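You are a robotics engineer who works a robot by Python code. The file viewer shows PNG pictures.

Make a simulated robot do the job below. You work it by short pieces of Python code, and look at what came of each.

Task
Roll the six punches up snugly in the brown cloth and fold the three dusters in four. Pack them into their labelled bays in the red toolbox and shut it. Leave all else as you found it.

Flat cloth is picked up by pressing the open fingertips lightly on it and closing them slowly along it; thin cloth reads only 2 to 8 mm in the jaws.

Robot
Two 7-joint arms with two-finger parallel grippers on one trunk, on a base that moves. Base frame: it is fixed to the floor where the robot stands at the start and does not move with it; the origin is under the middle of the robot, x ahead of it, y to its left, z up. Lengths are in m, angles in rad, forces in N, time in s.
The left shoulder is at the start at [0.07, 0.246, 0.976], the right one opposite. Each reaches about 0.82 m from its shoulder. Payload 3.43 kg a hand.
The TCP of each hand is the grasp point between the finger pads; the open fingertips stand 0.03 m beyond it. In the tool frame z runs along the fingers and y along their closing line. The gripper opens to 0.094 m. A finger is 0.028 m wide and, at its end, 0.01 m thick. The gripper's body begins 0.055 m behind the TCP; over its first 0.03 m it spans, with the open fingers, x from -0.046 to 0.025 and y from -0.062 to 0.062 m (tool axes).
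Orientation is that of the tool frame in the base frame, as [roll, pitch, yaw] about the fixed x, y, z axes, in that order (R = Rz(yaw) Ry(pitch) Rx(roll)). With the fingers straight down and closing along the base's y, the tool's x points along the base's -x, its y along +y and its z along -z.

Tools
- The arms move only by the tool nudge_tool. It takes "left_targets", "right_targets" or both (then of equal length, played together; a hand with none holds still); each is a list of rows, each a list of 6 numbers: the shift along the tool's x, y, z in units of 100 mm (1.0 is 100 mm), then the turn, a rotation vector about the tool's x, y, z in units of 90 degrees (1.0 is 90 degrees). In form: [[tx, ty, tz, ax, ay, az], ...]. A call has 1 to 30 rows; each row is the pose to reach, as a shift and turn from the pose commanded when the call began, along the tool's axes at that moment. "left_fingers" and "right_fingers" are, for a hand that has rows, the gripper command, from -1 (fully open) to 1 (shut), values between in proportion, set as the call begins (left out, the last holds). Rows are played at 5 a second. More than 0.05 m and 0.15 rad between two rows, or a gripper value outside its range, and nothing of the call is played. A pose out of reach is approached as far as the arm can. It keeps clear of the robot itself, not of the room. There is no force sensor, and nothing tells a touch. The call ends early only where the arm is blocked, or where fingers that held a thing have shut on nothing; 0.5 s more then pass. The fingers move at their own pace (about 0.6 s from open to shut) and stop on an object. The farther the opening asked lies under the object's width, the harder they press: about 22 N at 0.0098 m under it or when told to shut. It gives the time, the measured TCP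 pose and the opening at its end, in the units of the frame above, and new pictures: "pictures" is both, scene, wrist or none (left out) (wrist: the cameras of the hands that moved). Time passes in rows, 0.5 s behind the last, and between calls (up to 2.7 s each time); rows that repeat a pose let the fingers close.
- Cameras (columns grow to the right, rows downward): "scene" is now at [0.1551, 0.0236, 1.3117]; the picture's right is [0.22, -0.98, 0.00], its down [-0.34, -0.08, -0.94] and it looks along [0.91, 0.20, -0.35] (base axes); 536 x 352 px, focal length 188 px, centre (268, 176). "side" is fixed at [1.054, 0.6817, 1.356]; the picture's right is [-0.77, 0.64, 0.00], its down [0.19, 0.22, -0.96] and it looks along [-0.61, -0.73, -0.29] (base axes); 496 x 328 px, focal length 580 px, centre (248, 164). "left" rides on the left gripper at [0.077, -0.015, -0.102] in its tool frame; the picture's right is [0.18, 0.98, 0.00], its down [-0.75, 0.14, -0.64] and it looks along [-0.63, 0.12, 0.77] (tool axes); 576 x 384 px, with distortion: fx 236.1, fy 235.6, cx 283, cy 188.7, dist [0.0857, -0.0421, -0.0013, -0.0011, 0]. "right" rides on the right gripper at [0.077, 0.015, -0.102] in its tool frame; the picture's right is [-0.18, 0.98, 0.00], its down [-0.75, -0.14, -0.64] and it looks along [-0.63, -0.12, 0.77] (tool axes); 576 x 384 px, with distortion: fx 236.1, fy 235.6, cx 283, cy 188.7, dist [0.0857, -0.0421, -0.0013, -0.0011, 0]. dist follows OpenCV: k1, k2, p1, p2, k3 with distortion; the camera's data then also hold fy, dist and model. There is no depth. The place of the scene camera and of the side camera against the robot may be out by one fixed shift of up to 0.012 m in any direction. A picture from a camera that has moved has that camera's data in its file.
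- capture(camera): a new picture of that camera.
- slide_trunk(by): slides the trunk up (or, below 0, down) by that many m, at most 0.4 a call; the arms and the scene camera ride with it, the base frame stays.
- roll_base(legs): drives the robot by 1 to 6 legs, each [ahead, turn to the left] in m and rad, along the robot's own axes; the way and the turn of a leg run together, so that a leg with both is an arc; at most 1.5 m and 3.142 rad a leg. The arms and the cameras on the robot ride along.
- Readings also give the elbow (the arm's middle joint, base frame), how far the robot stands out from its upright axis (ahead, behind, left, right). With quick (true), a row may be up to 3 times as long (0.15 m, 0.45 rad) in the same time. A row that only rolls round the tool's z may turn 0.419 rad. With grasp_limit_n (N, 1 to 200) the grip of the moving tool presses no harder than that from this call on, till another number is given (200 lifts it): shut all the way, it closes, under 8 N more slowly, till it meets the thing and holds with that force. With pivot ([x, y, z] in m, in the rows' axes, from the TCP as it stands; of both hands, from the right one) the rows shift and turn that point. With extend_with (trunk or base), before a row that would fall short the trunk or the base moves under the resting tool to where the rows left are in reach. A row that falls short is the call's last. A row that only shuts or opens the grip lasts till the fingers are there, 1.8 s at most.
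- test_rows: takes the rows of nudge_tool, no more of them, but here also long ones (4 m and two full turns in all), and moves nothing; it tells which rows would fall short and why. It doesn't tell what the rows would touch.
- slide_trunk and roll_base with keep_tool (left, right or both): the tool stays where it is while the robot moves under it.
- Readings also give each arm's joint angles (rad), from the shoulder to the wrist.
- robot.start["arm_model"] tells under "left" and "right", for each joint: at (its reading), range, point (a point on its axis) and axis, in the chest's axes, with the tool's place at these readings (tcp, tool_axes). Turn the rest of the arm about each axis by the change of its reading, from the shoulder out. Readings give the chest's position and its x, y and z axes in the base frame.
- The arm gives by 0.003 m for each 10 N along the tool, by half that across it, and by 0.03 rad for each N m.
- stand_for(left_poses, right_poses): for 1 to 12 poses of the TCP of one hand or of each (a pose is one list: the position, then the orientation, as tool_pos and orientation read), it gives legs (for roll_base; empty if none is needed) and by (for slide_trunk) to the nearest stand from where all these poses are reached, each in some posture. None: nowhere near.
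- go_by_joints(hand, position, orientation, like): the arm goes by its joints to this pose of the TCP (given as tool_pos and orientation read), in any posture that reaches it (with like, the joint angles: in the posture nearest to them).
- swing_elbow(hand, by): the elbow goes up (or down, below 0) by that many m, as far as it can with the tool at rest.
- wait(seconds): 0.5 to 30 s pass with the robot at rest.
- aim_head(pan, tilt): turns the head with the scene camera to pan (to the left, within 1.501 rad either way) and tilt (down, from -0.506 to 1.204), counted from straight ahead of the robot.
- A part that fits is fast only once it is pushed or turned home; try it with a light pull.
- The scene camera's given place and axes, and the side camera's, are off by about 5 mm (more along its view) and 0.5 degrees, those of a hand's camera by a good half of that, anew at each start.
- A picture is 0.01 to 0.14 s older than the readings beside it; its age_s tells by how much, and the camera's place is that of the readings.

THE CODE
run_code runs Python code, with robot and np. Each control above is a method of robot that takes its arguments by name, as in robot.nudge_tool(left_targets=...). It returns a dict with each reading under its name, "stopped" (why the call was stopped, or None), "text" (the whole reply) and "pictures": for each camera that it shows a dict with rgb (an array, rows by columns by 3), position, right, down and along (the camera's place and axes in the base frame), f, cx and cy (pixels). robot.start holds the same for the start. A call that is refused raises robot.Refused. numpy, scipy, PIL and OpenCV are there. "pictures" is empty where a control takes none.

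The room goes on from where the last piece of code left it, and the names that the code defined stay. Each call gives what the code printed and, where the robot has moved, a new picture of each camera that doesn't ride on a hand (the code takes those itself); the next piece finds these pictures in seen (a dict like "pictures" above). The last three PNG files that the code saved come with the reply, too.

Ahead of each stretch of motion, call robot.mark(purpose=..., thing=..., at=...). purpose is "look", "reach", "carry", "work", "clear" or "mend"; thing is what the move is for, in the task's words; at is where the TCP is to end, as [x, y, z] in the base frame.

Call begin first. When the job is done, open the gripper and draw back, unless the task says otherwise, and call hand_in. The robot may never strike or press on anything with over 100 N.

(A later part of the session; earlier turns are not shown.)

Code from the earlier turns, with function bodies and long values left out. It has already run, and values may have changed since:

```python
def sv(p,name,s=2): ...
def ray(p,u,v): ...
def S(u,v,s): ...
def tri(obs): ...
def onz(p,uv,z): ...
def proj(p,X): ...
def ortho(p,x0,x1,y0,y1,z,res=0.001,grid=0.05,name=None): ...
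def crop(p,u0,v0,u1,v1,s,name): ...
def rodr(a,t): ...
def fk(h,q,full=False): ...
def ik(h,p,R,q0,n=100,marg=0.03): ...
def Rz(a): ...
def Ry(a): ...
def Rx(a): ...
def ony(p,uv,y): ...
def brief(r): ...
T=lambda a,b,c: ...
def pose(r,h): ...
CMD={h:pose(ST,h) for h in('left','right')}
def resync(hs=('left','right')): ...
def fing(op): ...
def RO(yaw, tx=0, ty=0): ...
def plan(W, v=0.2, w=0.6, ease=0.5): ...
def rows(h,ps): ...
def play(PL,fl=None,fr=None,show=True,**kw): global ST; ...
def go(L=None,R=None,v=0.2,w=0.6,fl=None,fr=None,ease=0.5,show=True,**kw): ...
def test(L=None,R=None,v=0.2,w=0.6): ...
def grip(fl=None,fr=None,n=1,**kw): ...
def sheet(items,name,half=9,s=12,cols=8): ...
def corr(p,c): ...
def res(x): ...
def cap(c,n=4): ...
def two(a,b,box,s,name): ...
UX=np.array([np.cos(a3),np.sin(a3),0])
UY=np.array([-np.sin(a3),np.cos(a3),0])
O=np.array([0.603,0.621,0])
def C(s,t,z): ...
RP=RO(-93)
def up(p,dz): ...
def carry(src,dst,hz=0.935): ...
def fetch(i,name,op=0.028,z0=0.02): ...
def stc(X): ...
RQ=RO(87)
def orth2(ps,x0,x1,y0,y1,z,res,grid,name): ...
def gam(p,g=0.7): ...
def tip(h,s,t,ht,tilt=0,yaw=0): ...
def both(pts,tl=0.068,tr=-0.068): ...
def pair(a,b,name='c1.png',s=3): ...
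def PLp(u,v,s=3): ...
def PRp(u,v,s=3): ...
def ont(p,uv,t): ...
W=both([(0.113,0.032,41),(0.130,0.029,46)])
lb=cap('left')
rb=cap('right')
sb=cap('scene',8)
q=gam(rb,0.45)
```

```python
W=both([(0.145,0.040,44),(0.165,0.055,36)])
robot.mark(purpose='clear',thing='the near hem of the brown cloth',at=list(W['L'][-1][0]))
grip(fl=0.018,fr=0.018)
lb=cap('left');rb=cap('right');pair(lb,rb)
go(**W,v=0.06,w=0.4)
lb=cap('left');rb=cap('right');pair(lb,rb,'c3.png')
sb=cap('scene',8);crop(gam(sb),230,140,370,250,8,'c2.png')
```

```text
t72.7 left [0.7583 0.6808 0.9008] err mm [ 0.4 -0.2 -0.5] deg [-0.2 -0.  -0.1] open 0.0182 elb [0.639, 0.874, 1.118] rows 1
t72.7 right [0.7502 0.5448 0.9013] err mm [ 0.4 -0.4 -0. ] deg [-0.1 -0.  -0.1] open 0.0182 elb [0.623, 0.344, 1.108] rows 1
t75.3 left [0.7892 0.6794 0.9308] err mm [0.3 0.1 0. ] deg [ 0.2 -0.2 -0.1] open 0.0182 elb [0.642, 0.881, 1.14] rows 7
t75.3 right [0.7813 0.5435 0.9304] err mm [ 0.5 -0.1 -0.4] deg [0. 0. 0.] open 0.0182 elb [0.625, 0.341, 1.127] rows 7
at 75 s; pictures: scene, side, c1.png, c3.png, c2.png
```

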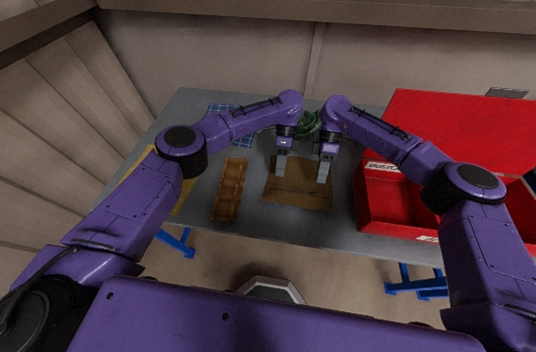

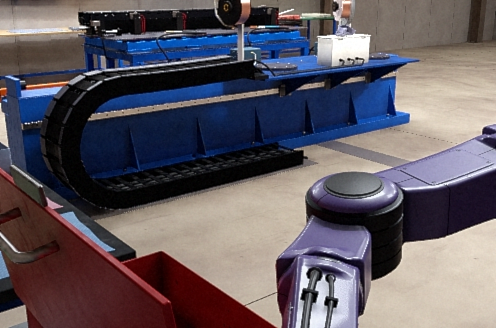

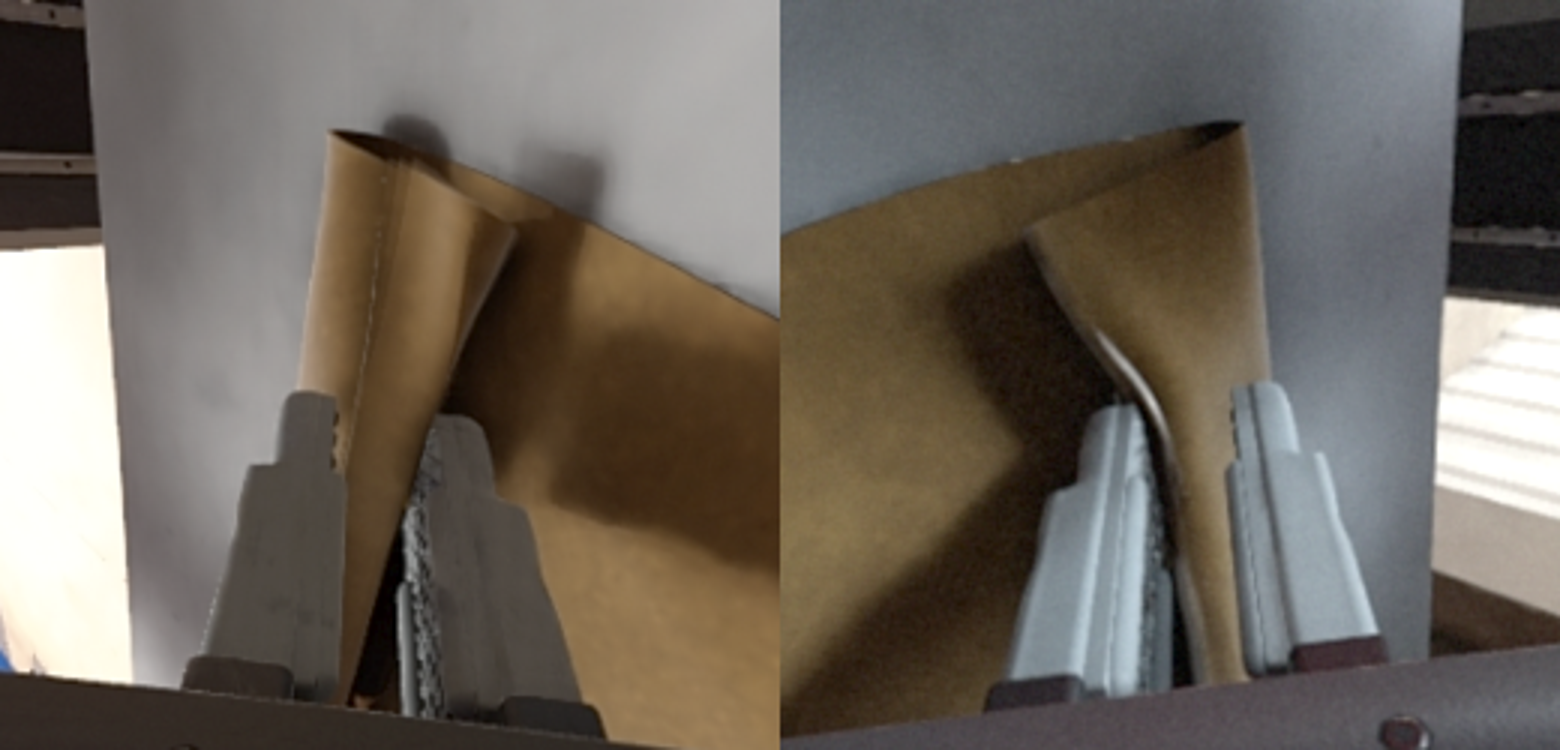

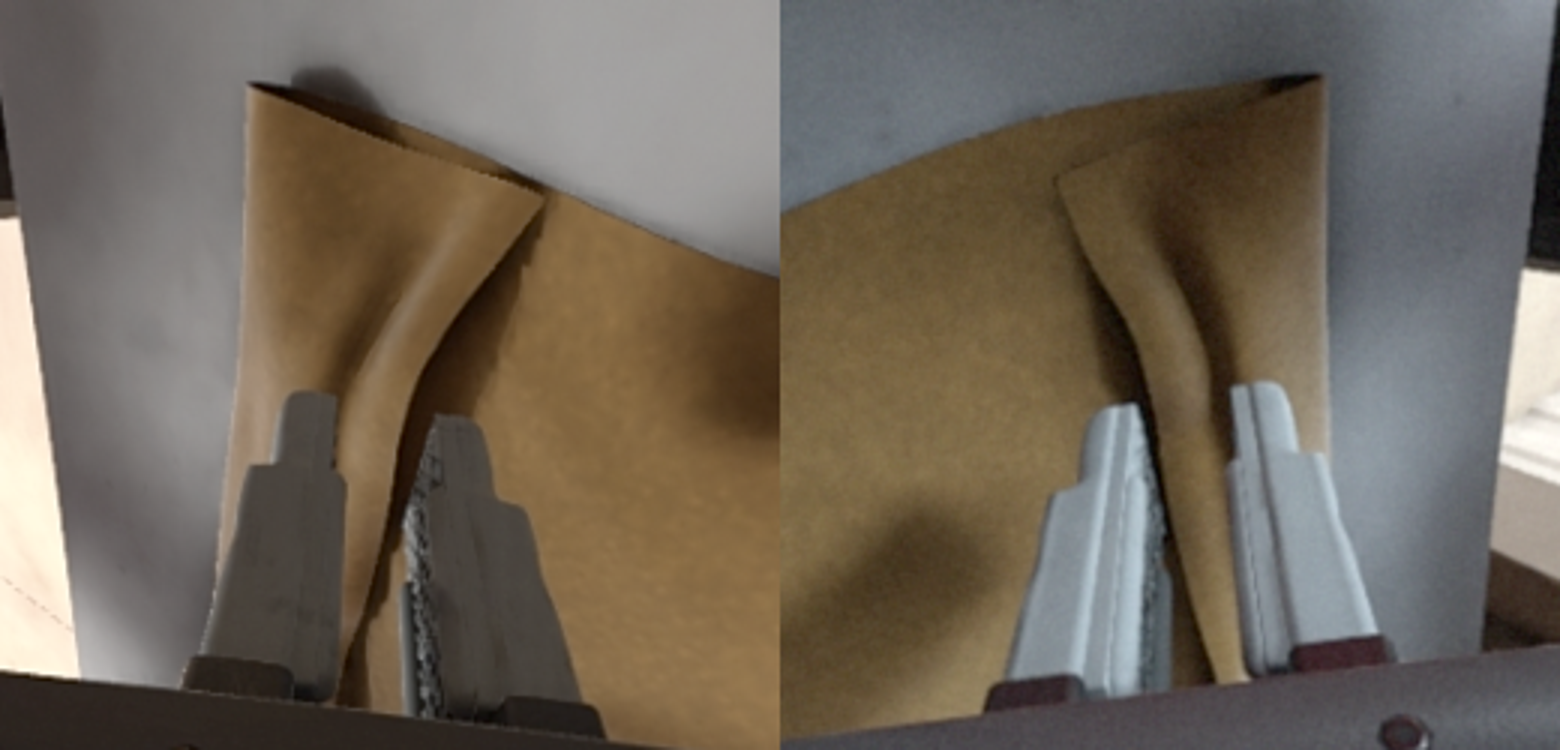

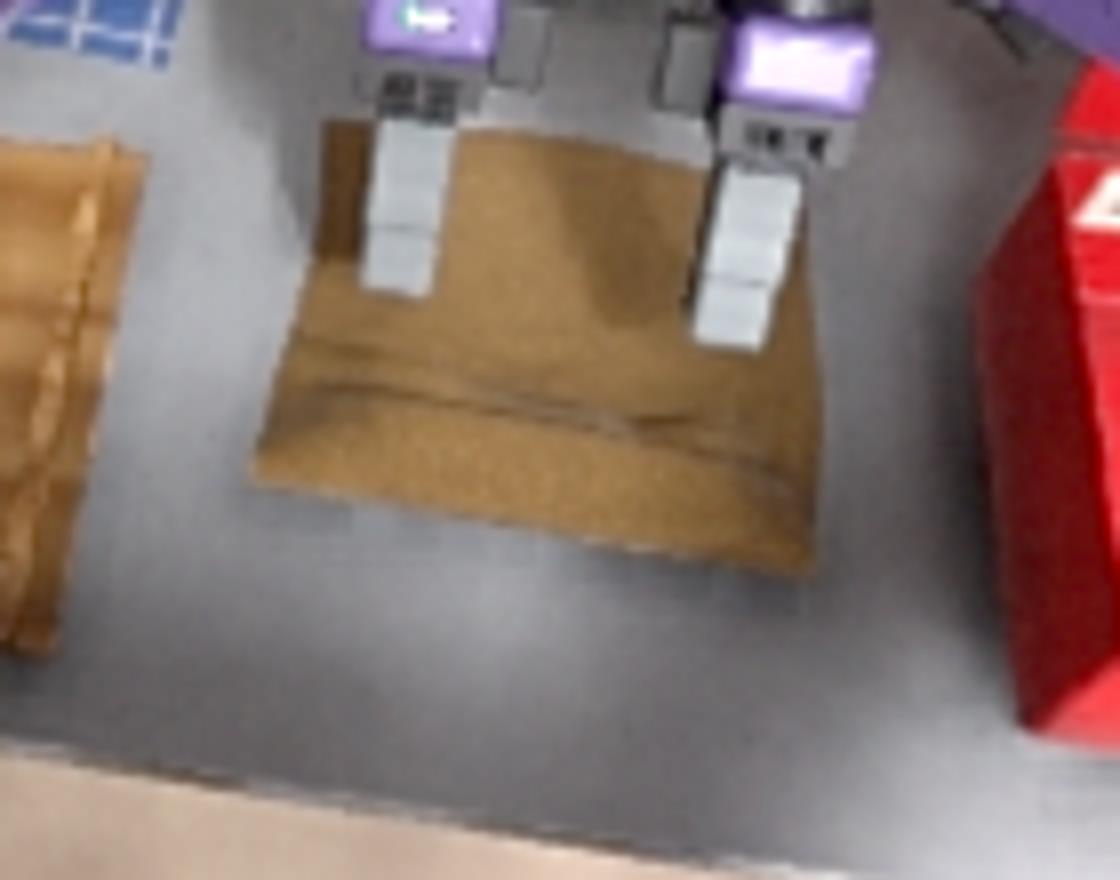

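```python
W=both([(0.225,0.05,17),(0.277,0.025,0)])
test(**W)
robot.mark(purpose='reach',thing='the far hem of the brown cloth',at=list(W['L'][-1][0]))
go(**W,v=0.15,w=0.5,fl=0.028,fr=0.028)
la=cap('left');ra=cap('right');pair(la,ra)
orth2([gam(la),gam(ra)],0.70,0.94,0.46,0.78,0.8516,0.0004,0.02,'o1.png')
sb=cap('scene',8);crop(gam(sb),230,140,370,250,8,'c2.png')
```

```text
8 rows: every row is in reach
t77.6 left [0.8833 0.674  0.9065] err mm [ 0.1 -0.4 -0. ] deg [ 0.3 -0.  -0.2] open 0.0285 elb [0.644, 0.904, 1.146] rows 9
t77.6 right [0.8754 0.5385 0.9065] err mm [ 0.3 -0.1 -0. ] deg [-0.  -0.1  0. ] open 0.0282 elb [0.615, 0.326, 1.1] rows 9
at 78 s; pictures: scene, side, c1.png, o1.png, c2.png
```

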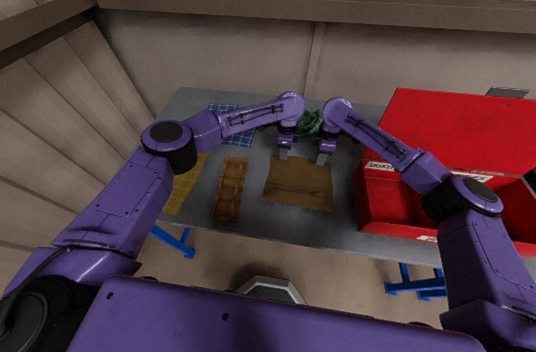

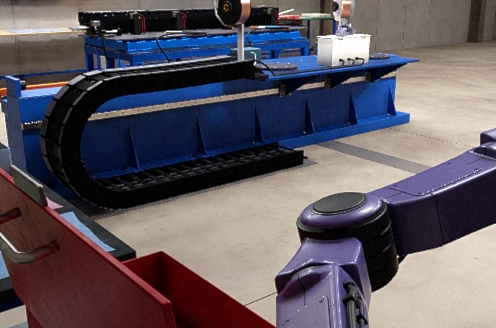

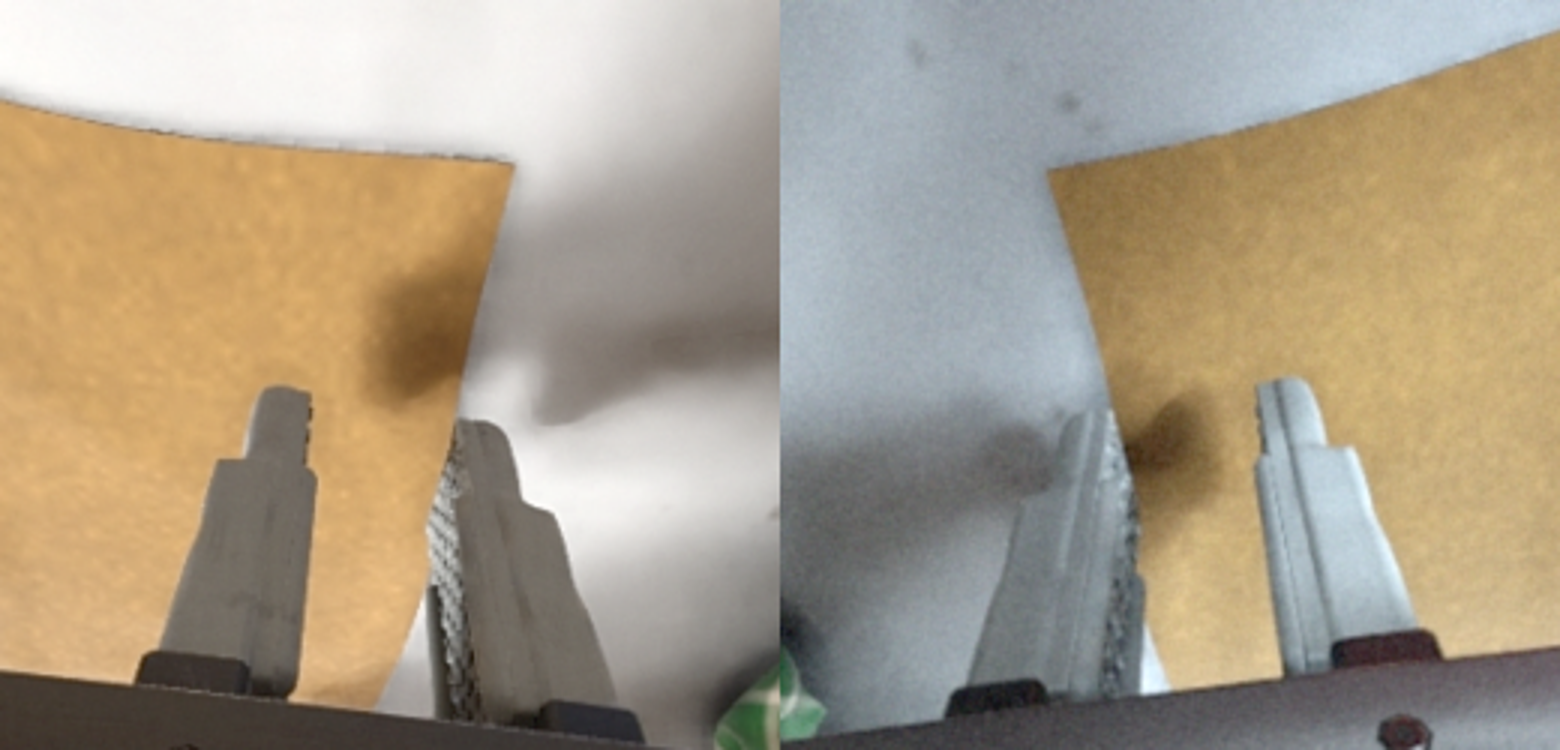

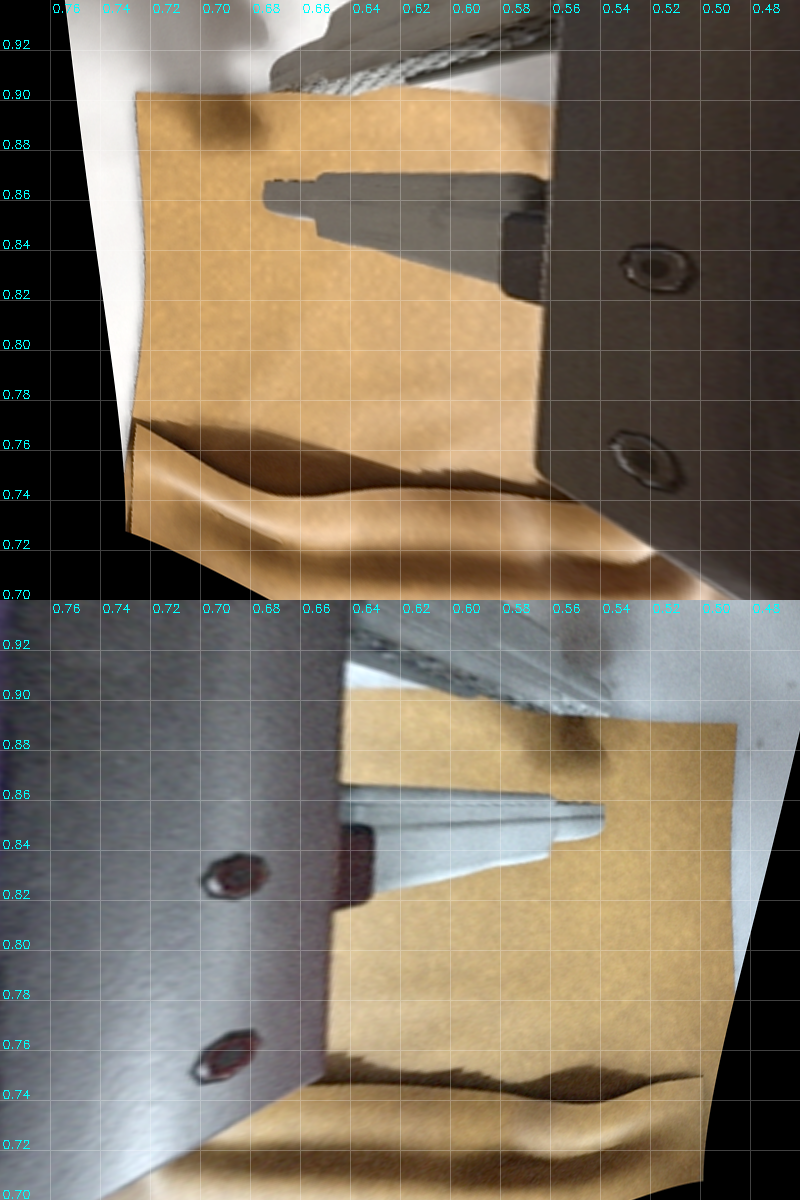

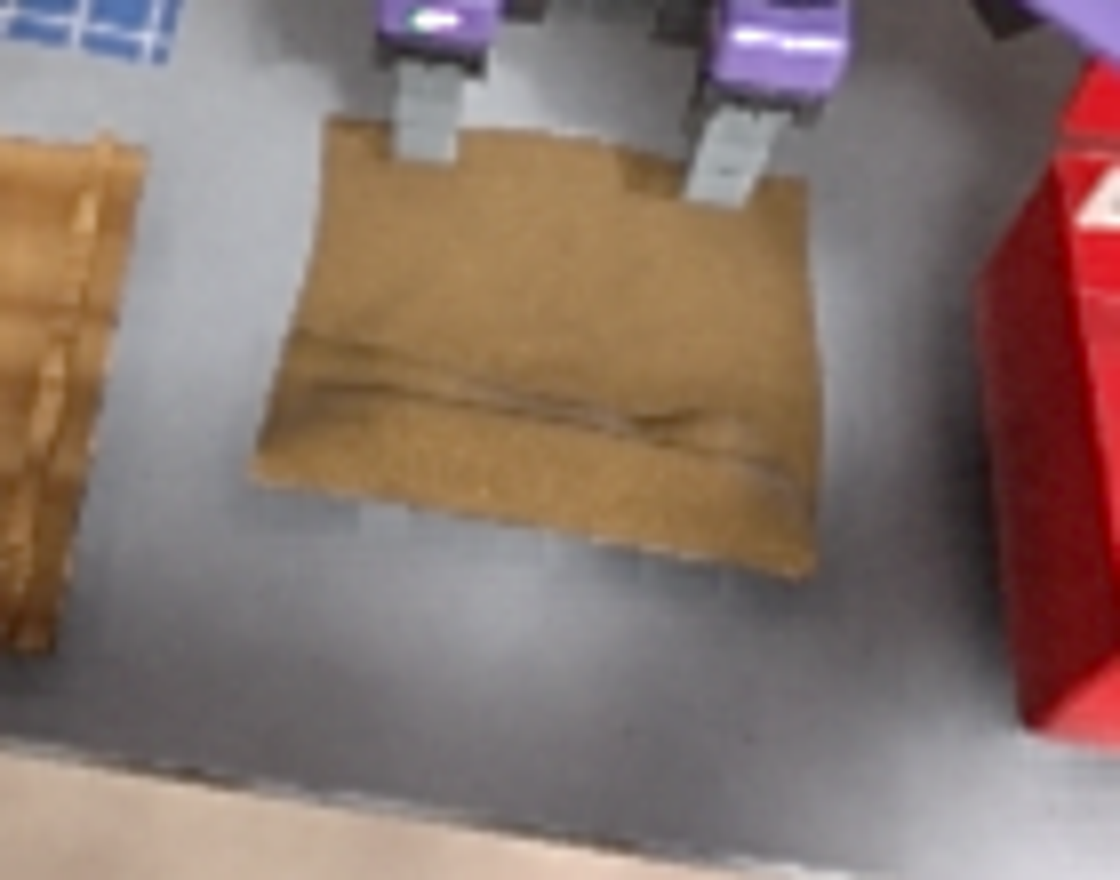

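```python
W=dict(L=[tip('left',0.19,0.045,0.05),tip('left',0.115,0.022,0.045),tip('left',0.109,0.022,0.030)],
       R=[tip('right',0.19,-0.08,0.05),tip('right',0.113,-0.092,0.045),tip('right',0.107,-0.092,0.030)])
test(**W)
robot.mark(purpose='reach',thing='the near hem over the punches',at=list(W['L'][-1][0]))
go(**W,v=[0.16,0.16,0.08],fl=0.062,fr=0.062)
la=cap('left');ra=cap('right');pair(la,ra)
```

```text
8 rows: every row is in reach
t79.8 left [0.7132 0.6375 0.9111] err mm [ 0.2  0.2 -0.4] deg [ 0.3 -0.  -0.2] open 0.0624 elb [0.641, 0.956, 1.176] rows 9
t79.8 right [0.7054 0.5238 0.9115] err mm [ 0.4  0.3 -0. ] deg [-0.1 -0.1  0. ] open 0.0624 elb [0.555, 0.224, 1.104] rows 9
at 80 s; pictures: scene, side, c1.png
```

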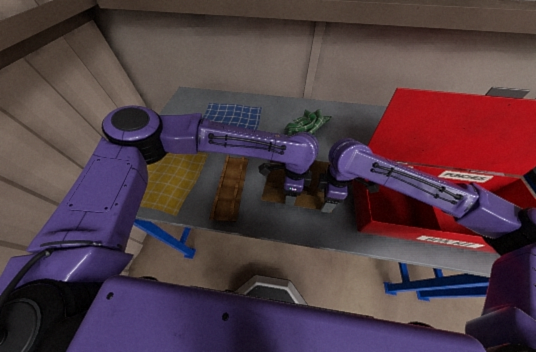

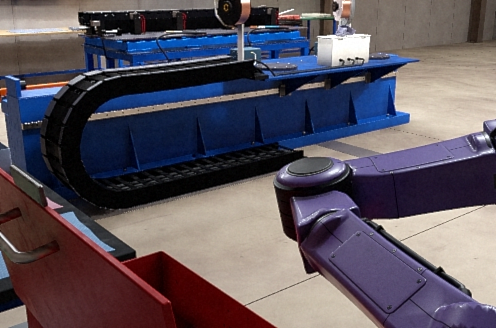

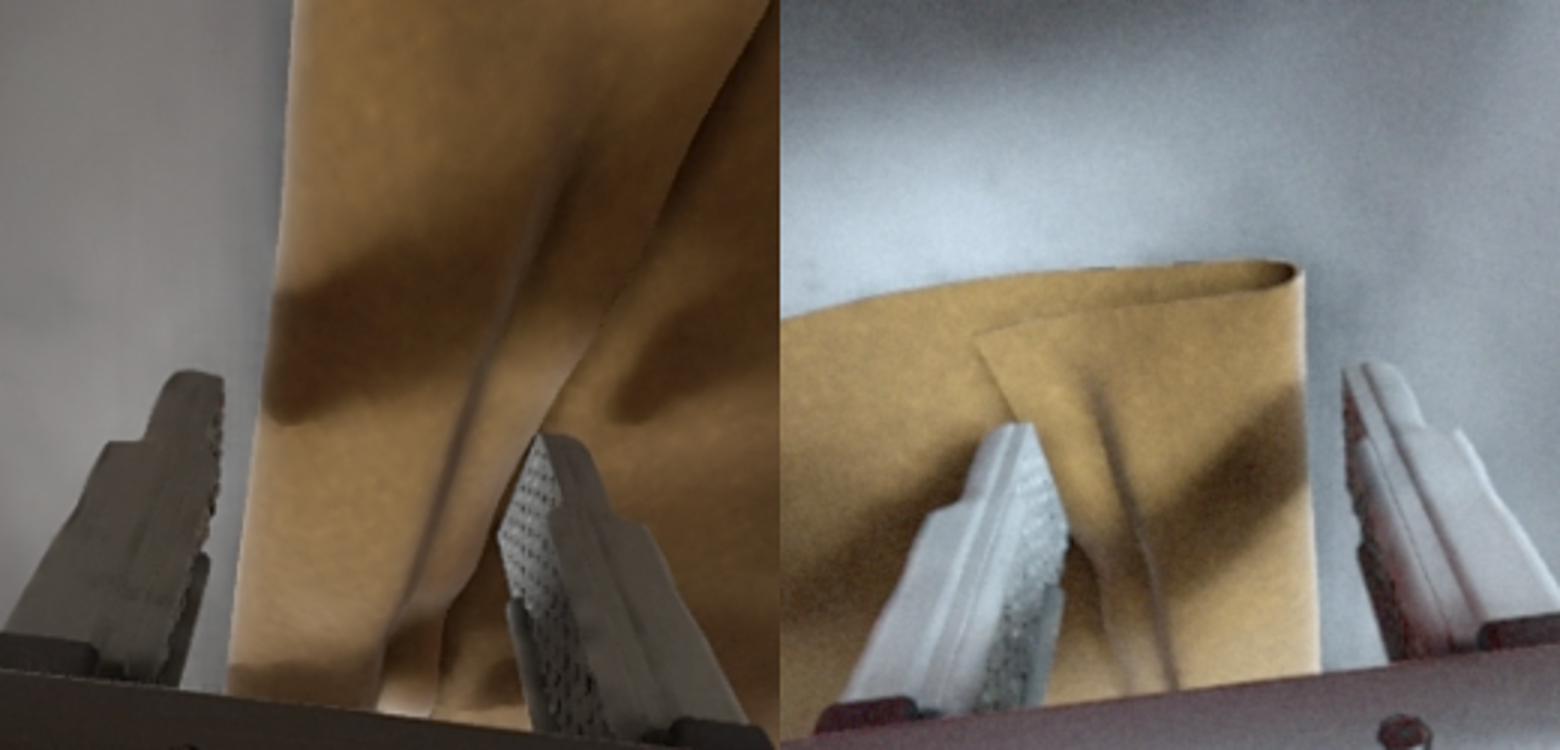

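```python
print('cam',stc(la['position']),stc(ra['position']))
for uv in [(765,5),(680,155),(600,330),(540,425),(470,575),(440,660)]:
    print(uv,stc(onz(la,PLp(*uv),0.852)),stc(onz(la,PLp(*uv),0.865)))
for uv in [(975,336),(1020,420),(1100,580),(1115,680)]:
    print(uv,stc(onz(ra,PRp(*uv),0.852)),stc(onz(ra,PRp(*uv),0.865)))
print('rear',[stc(onz(la,PLp(*uv),0.858)) for uv in [(297,5),(265,380),(228,680)]],[stc(onz(ra,PRp(*uv),0.858)) for uv in [(1305,270),(1310,500),(1320,670)]])
print('crease',[stc(onz(la,PLp(*uv),0.872)) for uv in [(560,180),(470,420),(385,640)]])
```

```text
cam [0.0935 0.0989 1.0128] [ 0.0936 -0.1706  1.0141]
(765, 5) [0.1627 0.1046 0.852 ] [0.1571 0.1041 0.865 ]
(680, 155) [0.1586 0.0811 0.852 ] [0.1534 0.0825 0.865 ]
(600, 330) [0.1569 0.0462 0.852 ] [0.1518 0.0505 0.865 ]
(540, 425) [0.1516 0.021  0.852 ] [0.1469 0.0273 0.865 ]
(470, 575) [ 0.1477 -0.0301  0.852 ] [ 0.1433 -0.0197  0.865 ]
(440, 660) [ 0.1478 -0.0676  0.852 ] [ 0.1434 -0.0542  0.865 ]
(975, 336) [ 0.1529 -0.1141  0.852 ] [ 0.1482 -0.1187  0.865 ]
(1020, 420) [ 0.1499 -0.0918  0.852 ] [ 0.1454 -0.0981  0.865 ]
(1100, 580) [ 0.1439 -0.0359  0.852 ] [ 0.1399 -0.0467  0.865 ]
(1115, 680) [0.1505 0.0095 0.852 ] [ 0.1459 -0.0049  0.865 ]
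rear [array([0.0831, 0.0908, 0.858 ]), array([0.083 , 0.0237, 0.858 ]), array([ 0.0801, -0.0827,  0.858 ])] [array([ 0.0772, -0.1171,  0.858 ]), array([ 0.0799, -0.0582,  0.858 ]), array([0.0813, 0.0101, 0.858 ])]
crease [array([0.1318, 0.0764, 0.872 ]), array([0.1289, 0.0292, 0.872 ]), array([ 0.1238, -0.0417,  0.872 ])]
at 80 s; pictures: none, as the robot has not moved
```

```python
robot.mark(purpose='work',thing='tuck the hem against the punches',at=list(tip('left',0.103,0.022,0.004)[0]))
go(L=[tip('left',0.108,0.022,0.004)],R=[tip('right',0.106,-0.092,0.004)],v=0.05)
la=cap('left');ra=cap('right');pair(la,ra)
play({'left':[tip('left',s,0.022,0.004) for s in (0.106,0.104,0.103,0.103)],'right':[tip('right',s-0.001,-0.092,0.004) for s in (0.106,0.104,0.103,0.103)]},fl=0.040,fr=0.044,grasp_limit_n=7.5)
lb=cap('left');rb=cap('right');pair(lb,rb,'c2.png')
```

```text
t81.3 left [0.7126 0.6371 0.8853] err mm [ 0.6 -0.2 -0.2] deg [ 0.3 -0.  -0.2] open 0.0624 elb [0.6421, 0.952, 1.164] rows 6
t81.3 right [0.7044 0.5234 0.8855] err mm [ 0.4 -0.2 -0. ] deg [-0.  -0.1  0. ] open 0.0624 elb [0.551, 0.225, 1.089] rows 6
t82.7 left [0.7078 0.6378 0.8854] err mm [ 0.8  0.2 -0.1] deg [ 0.3 -0.2 -0.2] open 0.0486 elb [0.641, 0.955, 1.161] rows 4
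t82.7 right [0.7004 0.5237 0.8853] err mm [ 0.4 -0.1 -0.2] deg [-0.  -0.1  0. ] open 0.0451 elb [0.55, 0.224, 1.09] rows 4
at 83 s; pictures: scene, side, c1.png, c2.png
```

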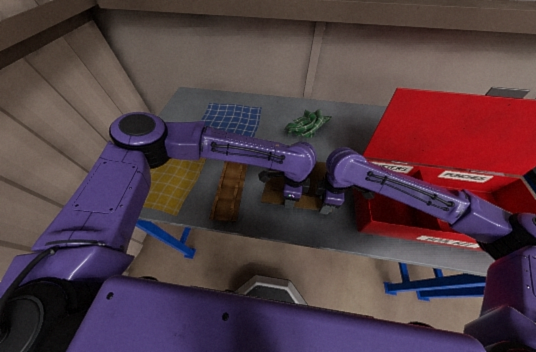

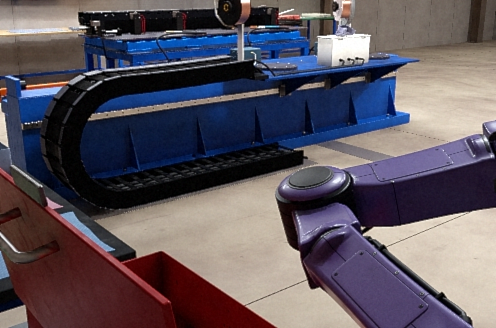

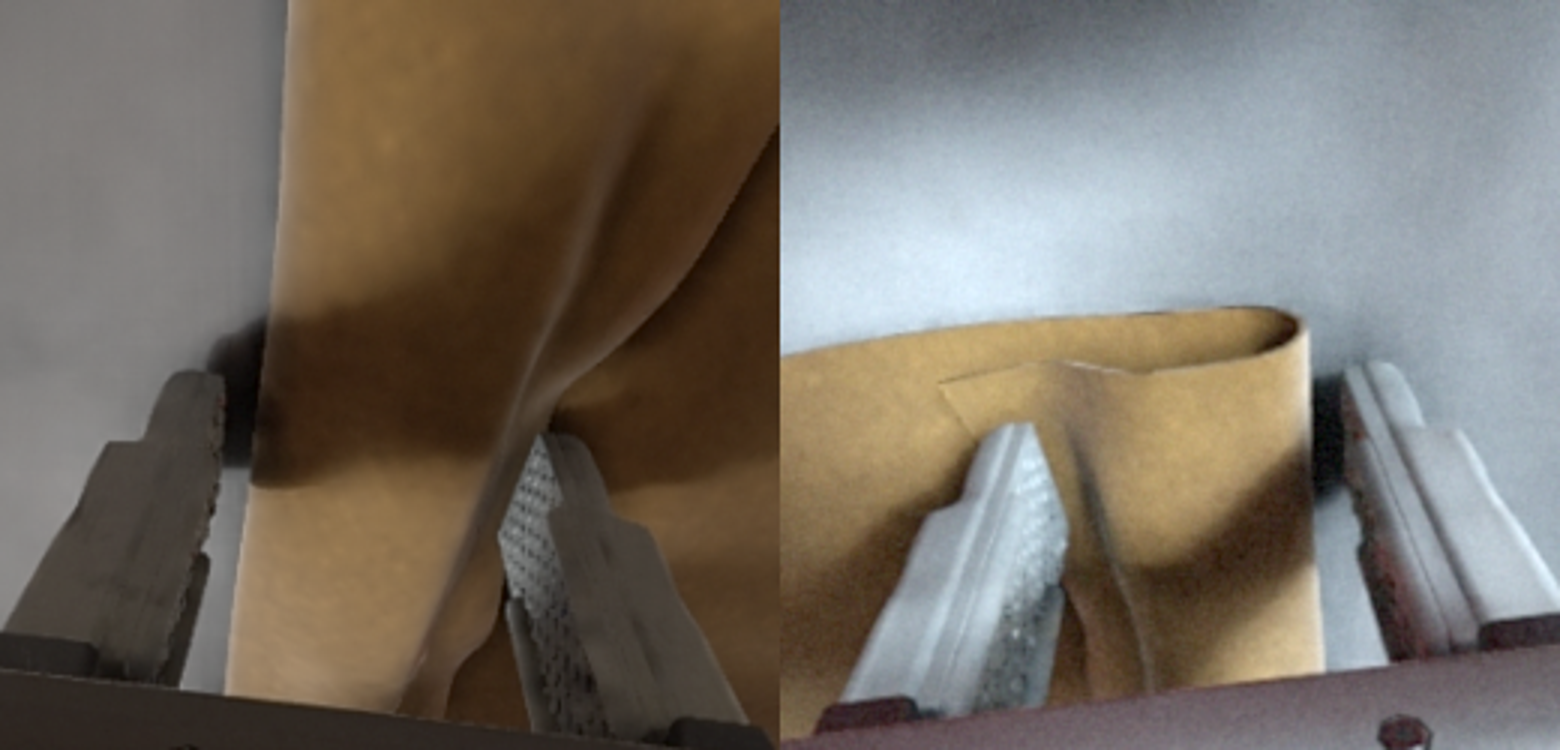

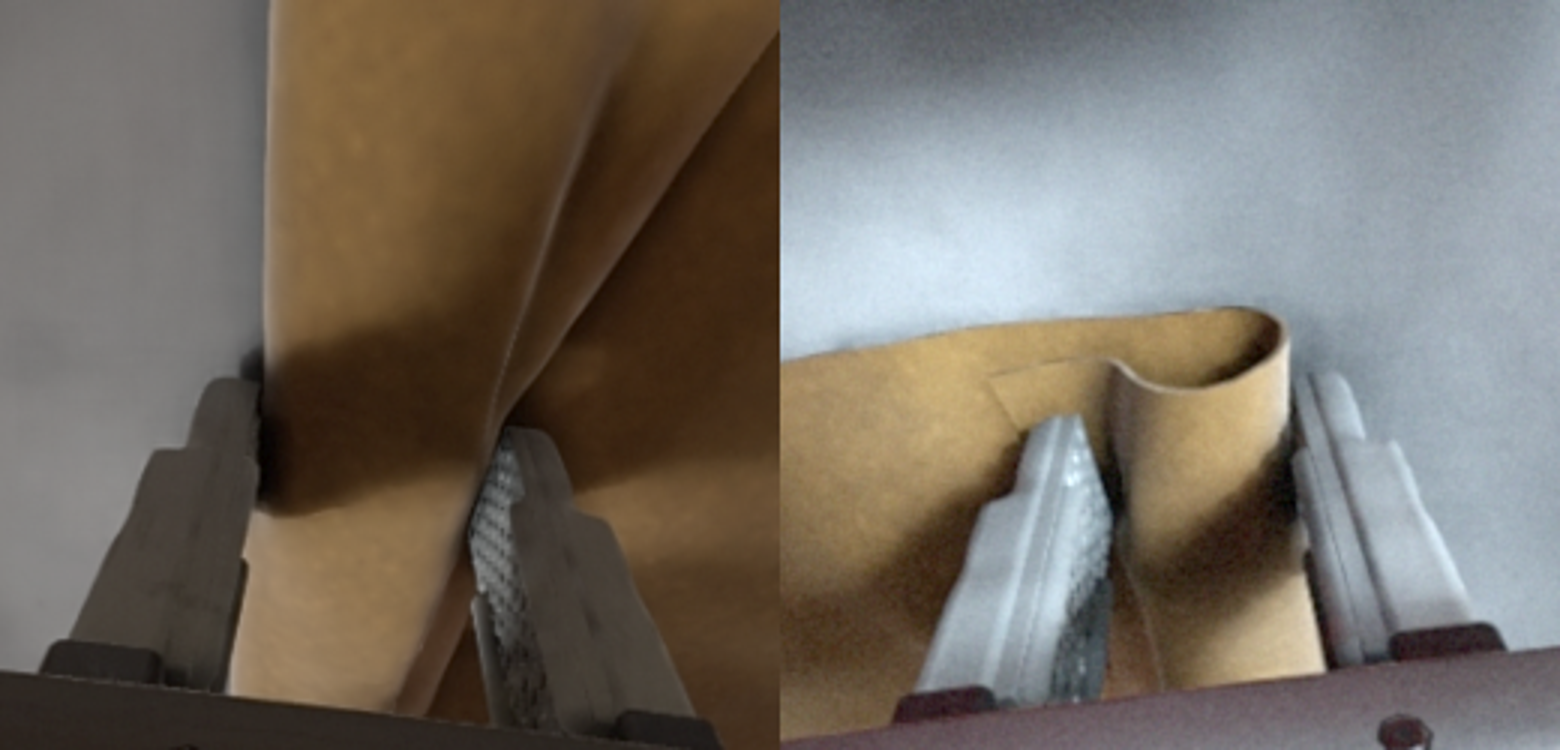

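```python
robot.mark(purpose='clear',thing='the covered punches',at=list(tip('left',0.104,0.022,0.04)[0]))
grip(fl=0.057,fr=0.052,show=False)
pl=np.array([0.8845,0.674,0.8795]);pr=np.array([0.8755,0.5385,0.8795])
W=dict(L=[tip('left',0.105,0.022,0.03),tip('left',0.19,0.045,0.052),(up(pl,0.02),RP),(pl,RP)],
       R=[tip('right',0.103,-0.092,0.03),tip('right',0.19,-0.08,0.052),(up(pr,0.02),RQ),(pr,RQ)])
PL=plan({'left':W['L'],'right':W['R']},[0.08,0.16,0.16,0.05])
k=next(j for j,(p,R) in enumerate(PL['left']) if p[0]>0.76)+1
robot.mark(purpose='reach',thing='the far hem of the brown cloth',at=list(pl))
play({h:PL[h][:k] for h in PL},show=False)
la=cap('left');ra=cap('right');pair(la,ra)
play({h:PL[h][k:] for h in PL},fl=0.028,fr=0.028,grasp_limit_n=15)
robot.mark(purpose='work',thing='the far hem of the brown cloth',at=list(pl-0.012*UX))
play({'left':[(pl-UX*0.003*k,RP) for k in range(1,5)]+[(pl-UX*0.012,RP)],'right':[(pr-UX*0.003*k,RQ) for k in range(1,5)]+[(pr-UX*0.012,RQ)]},fl=0,fr=0,grasp_limit_n=7)
lb=cap('left');rb=cap('right');sv(gam(lb),'left.png');sv(gam(rb),'right.png')
```

```text
t87.8 left [0.884  0.6739 0.8812] err mm [-0.5 -0.1  1.7] deg [-0.  -0.2 -0.3] open 0.0282 elb [0.643, 0.899, 1.135] rows 8
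t87.8 right [0.8756 0.5387 0.882 ] err mm [0.1 0.2 2.5] deg [ 0.1 -0.3  0. ] open 0.0278 elb [0.614, 0.328, 1.088] rows 8
t89.6 left [0.8722 0.6744 0.8811] err mm [-0.3 -0.2  1.6] deg [-0.  -0.2  0.2] open 0.0026 elb [0.643, 0.912, 1.133] rows 5
t89.6 right [0.8636 0.5393 0.882 ] err mm [0.1 0.2 2.5] deg [ 0.1 -0.1  0.1] open 0.0026 elb [0.61, 0.321, 1.085] rows 5
at 90 s; pictures: scene, side, c1.png, left.png, right.png
```

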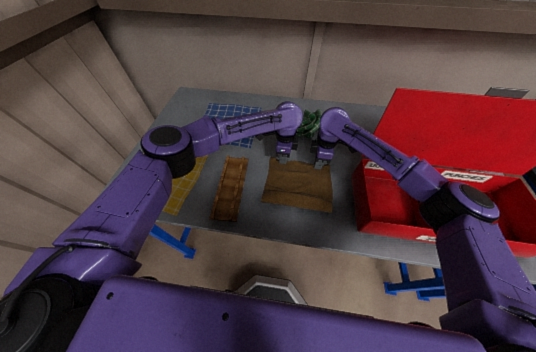

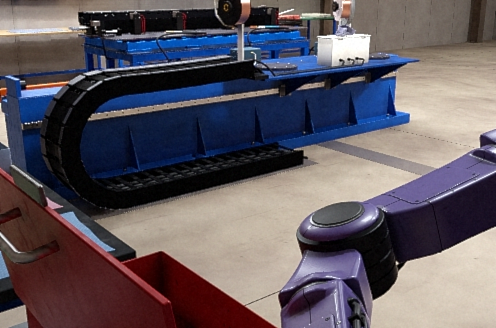

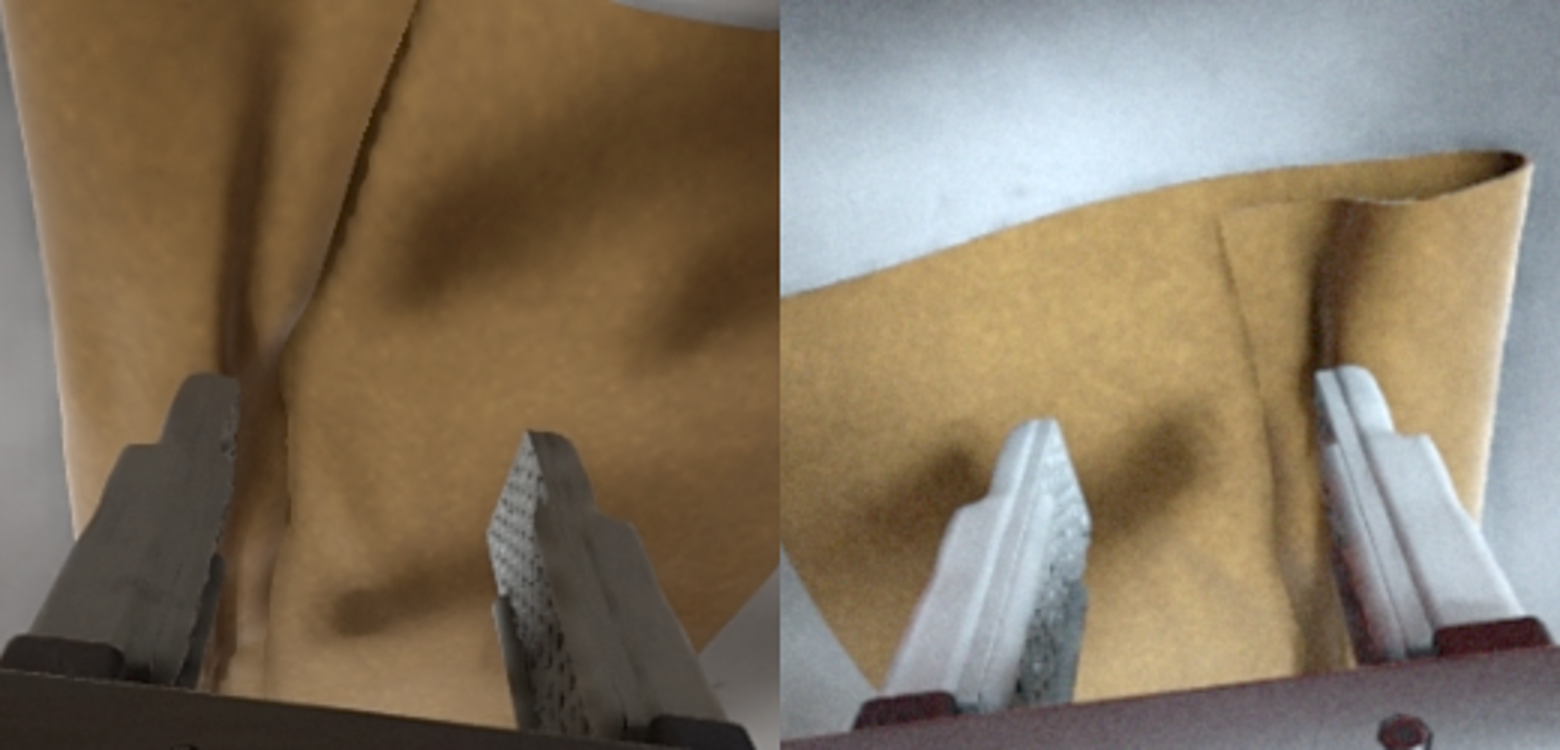

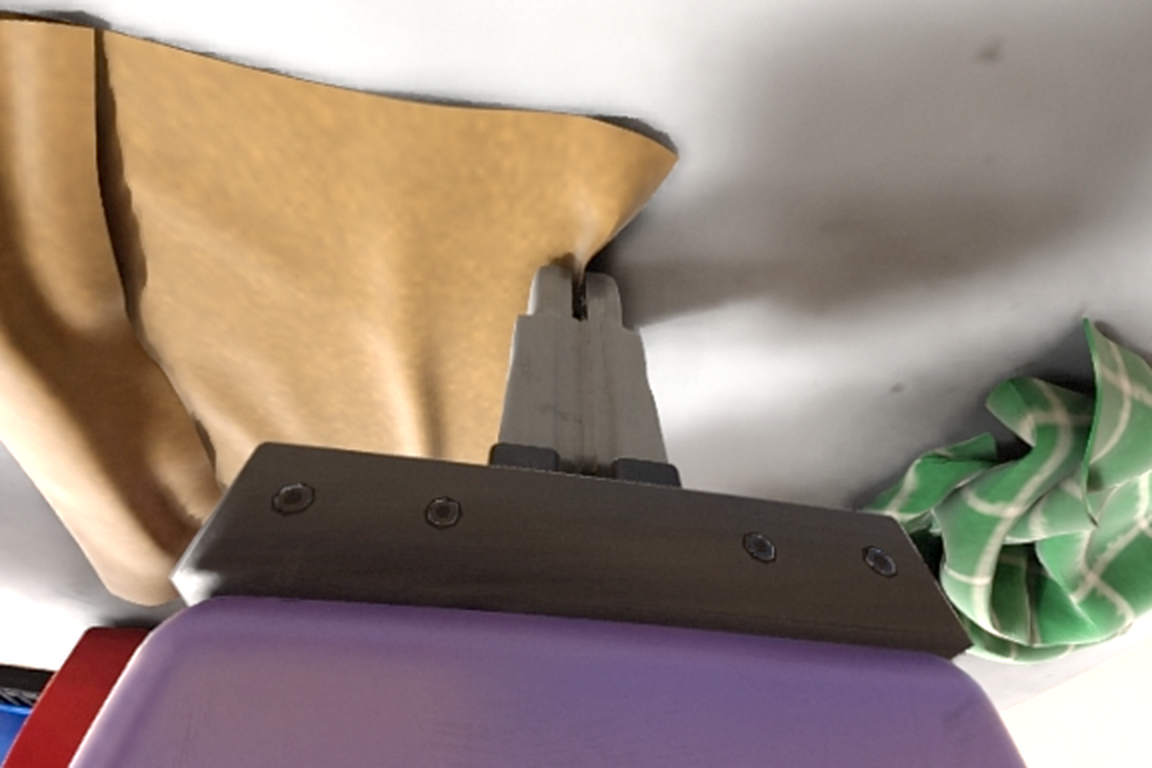

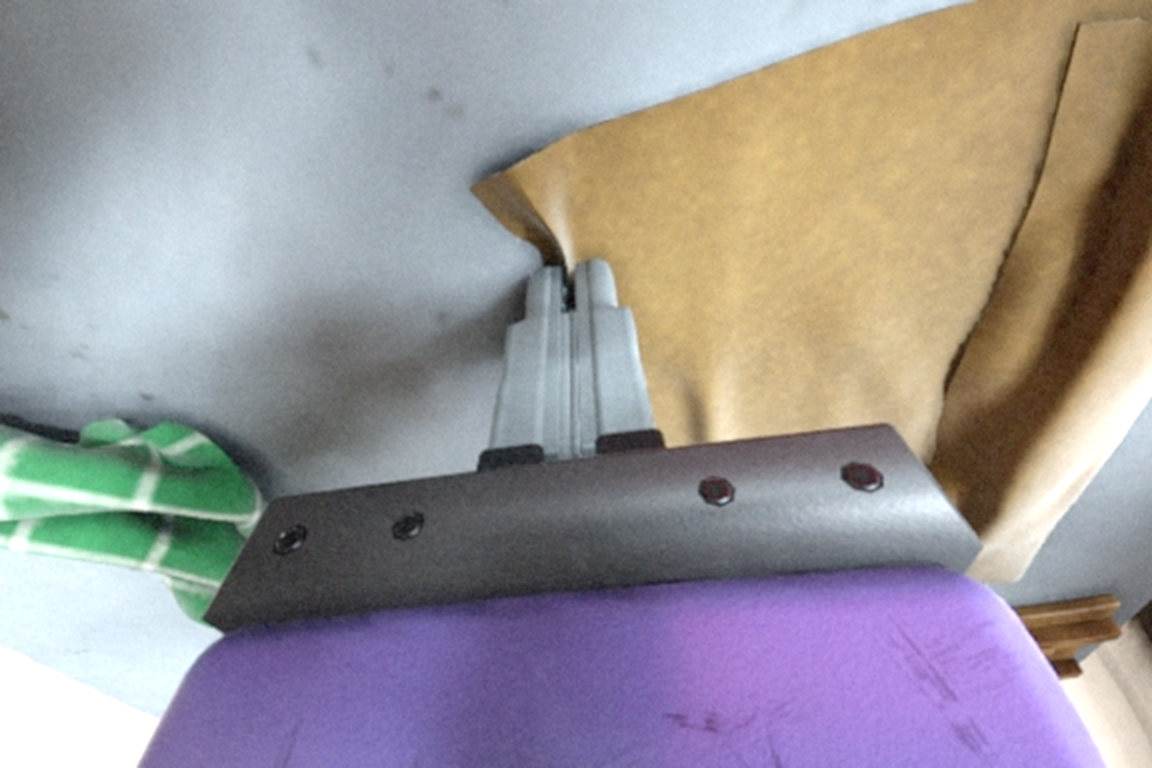

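```python
print(stc(CMD['left'][0]),stc(CMD['right'][0]))
W=both([(0.25,0.03,-3),(0.20,0.07,-10),(0.13,0.088,-14),(0.07,0.082,-10),(0.03,0.058,-4),(0.016,0.035,0)])
test(**W)
robot.mark(purpose='work',thing='wind the brown cloth round the punches',at=list(W['L'][-1][0]))
go(**W,v=[0.08,0.12,0.12,0.1,0.07,0.05],w=0.4,grasp_limit_n=15)
lb=cap('left');rb=cap('right');sv(gam(lb),'left.png');sv(gam(rb),'right.png')
sb=cap('scene',8);crop(gam(sb),230,140,370,250,8,'c2.png')
```

```text
[0.2663 0.0677 0.8795] [ 0.2644 -0.0681  0.8795]
11 rows: every row is in reach
t94.4 left [0.6227 0.6884 0.9162] err mm [ 0.2  0.3 -0.3] deg [-0.  -0.1  0. ] open 0.0026 elb [0.624, 1.013, 1.193] rows 20
t94.4 right [0.6148 0.5527 0.9164] err mm [ 0.4  0.4 -0.1] deg [-0.1 -0.1  0.1] open 0.0026 elb [0.555, 0.223, 1.107] rows 20
at 94 s; pictures: scene, side, left.png, right.png, c2.png
```

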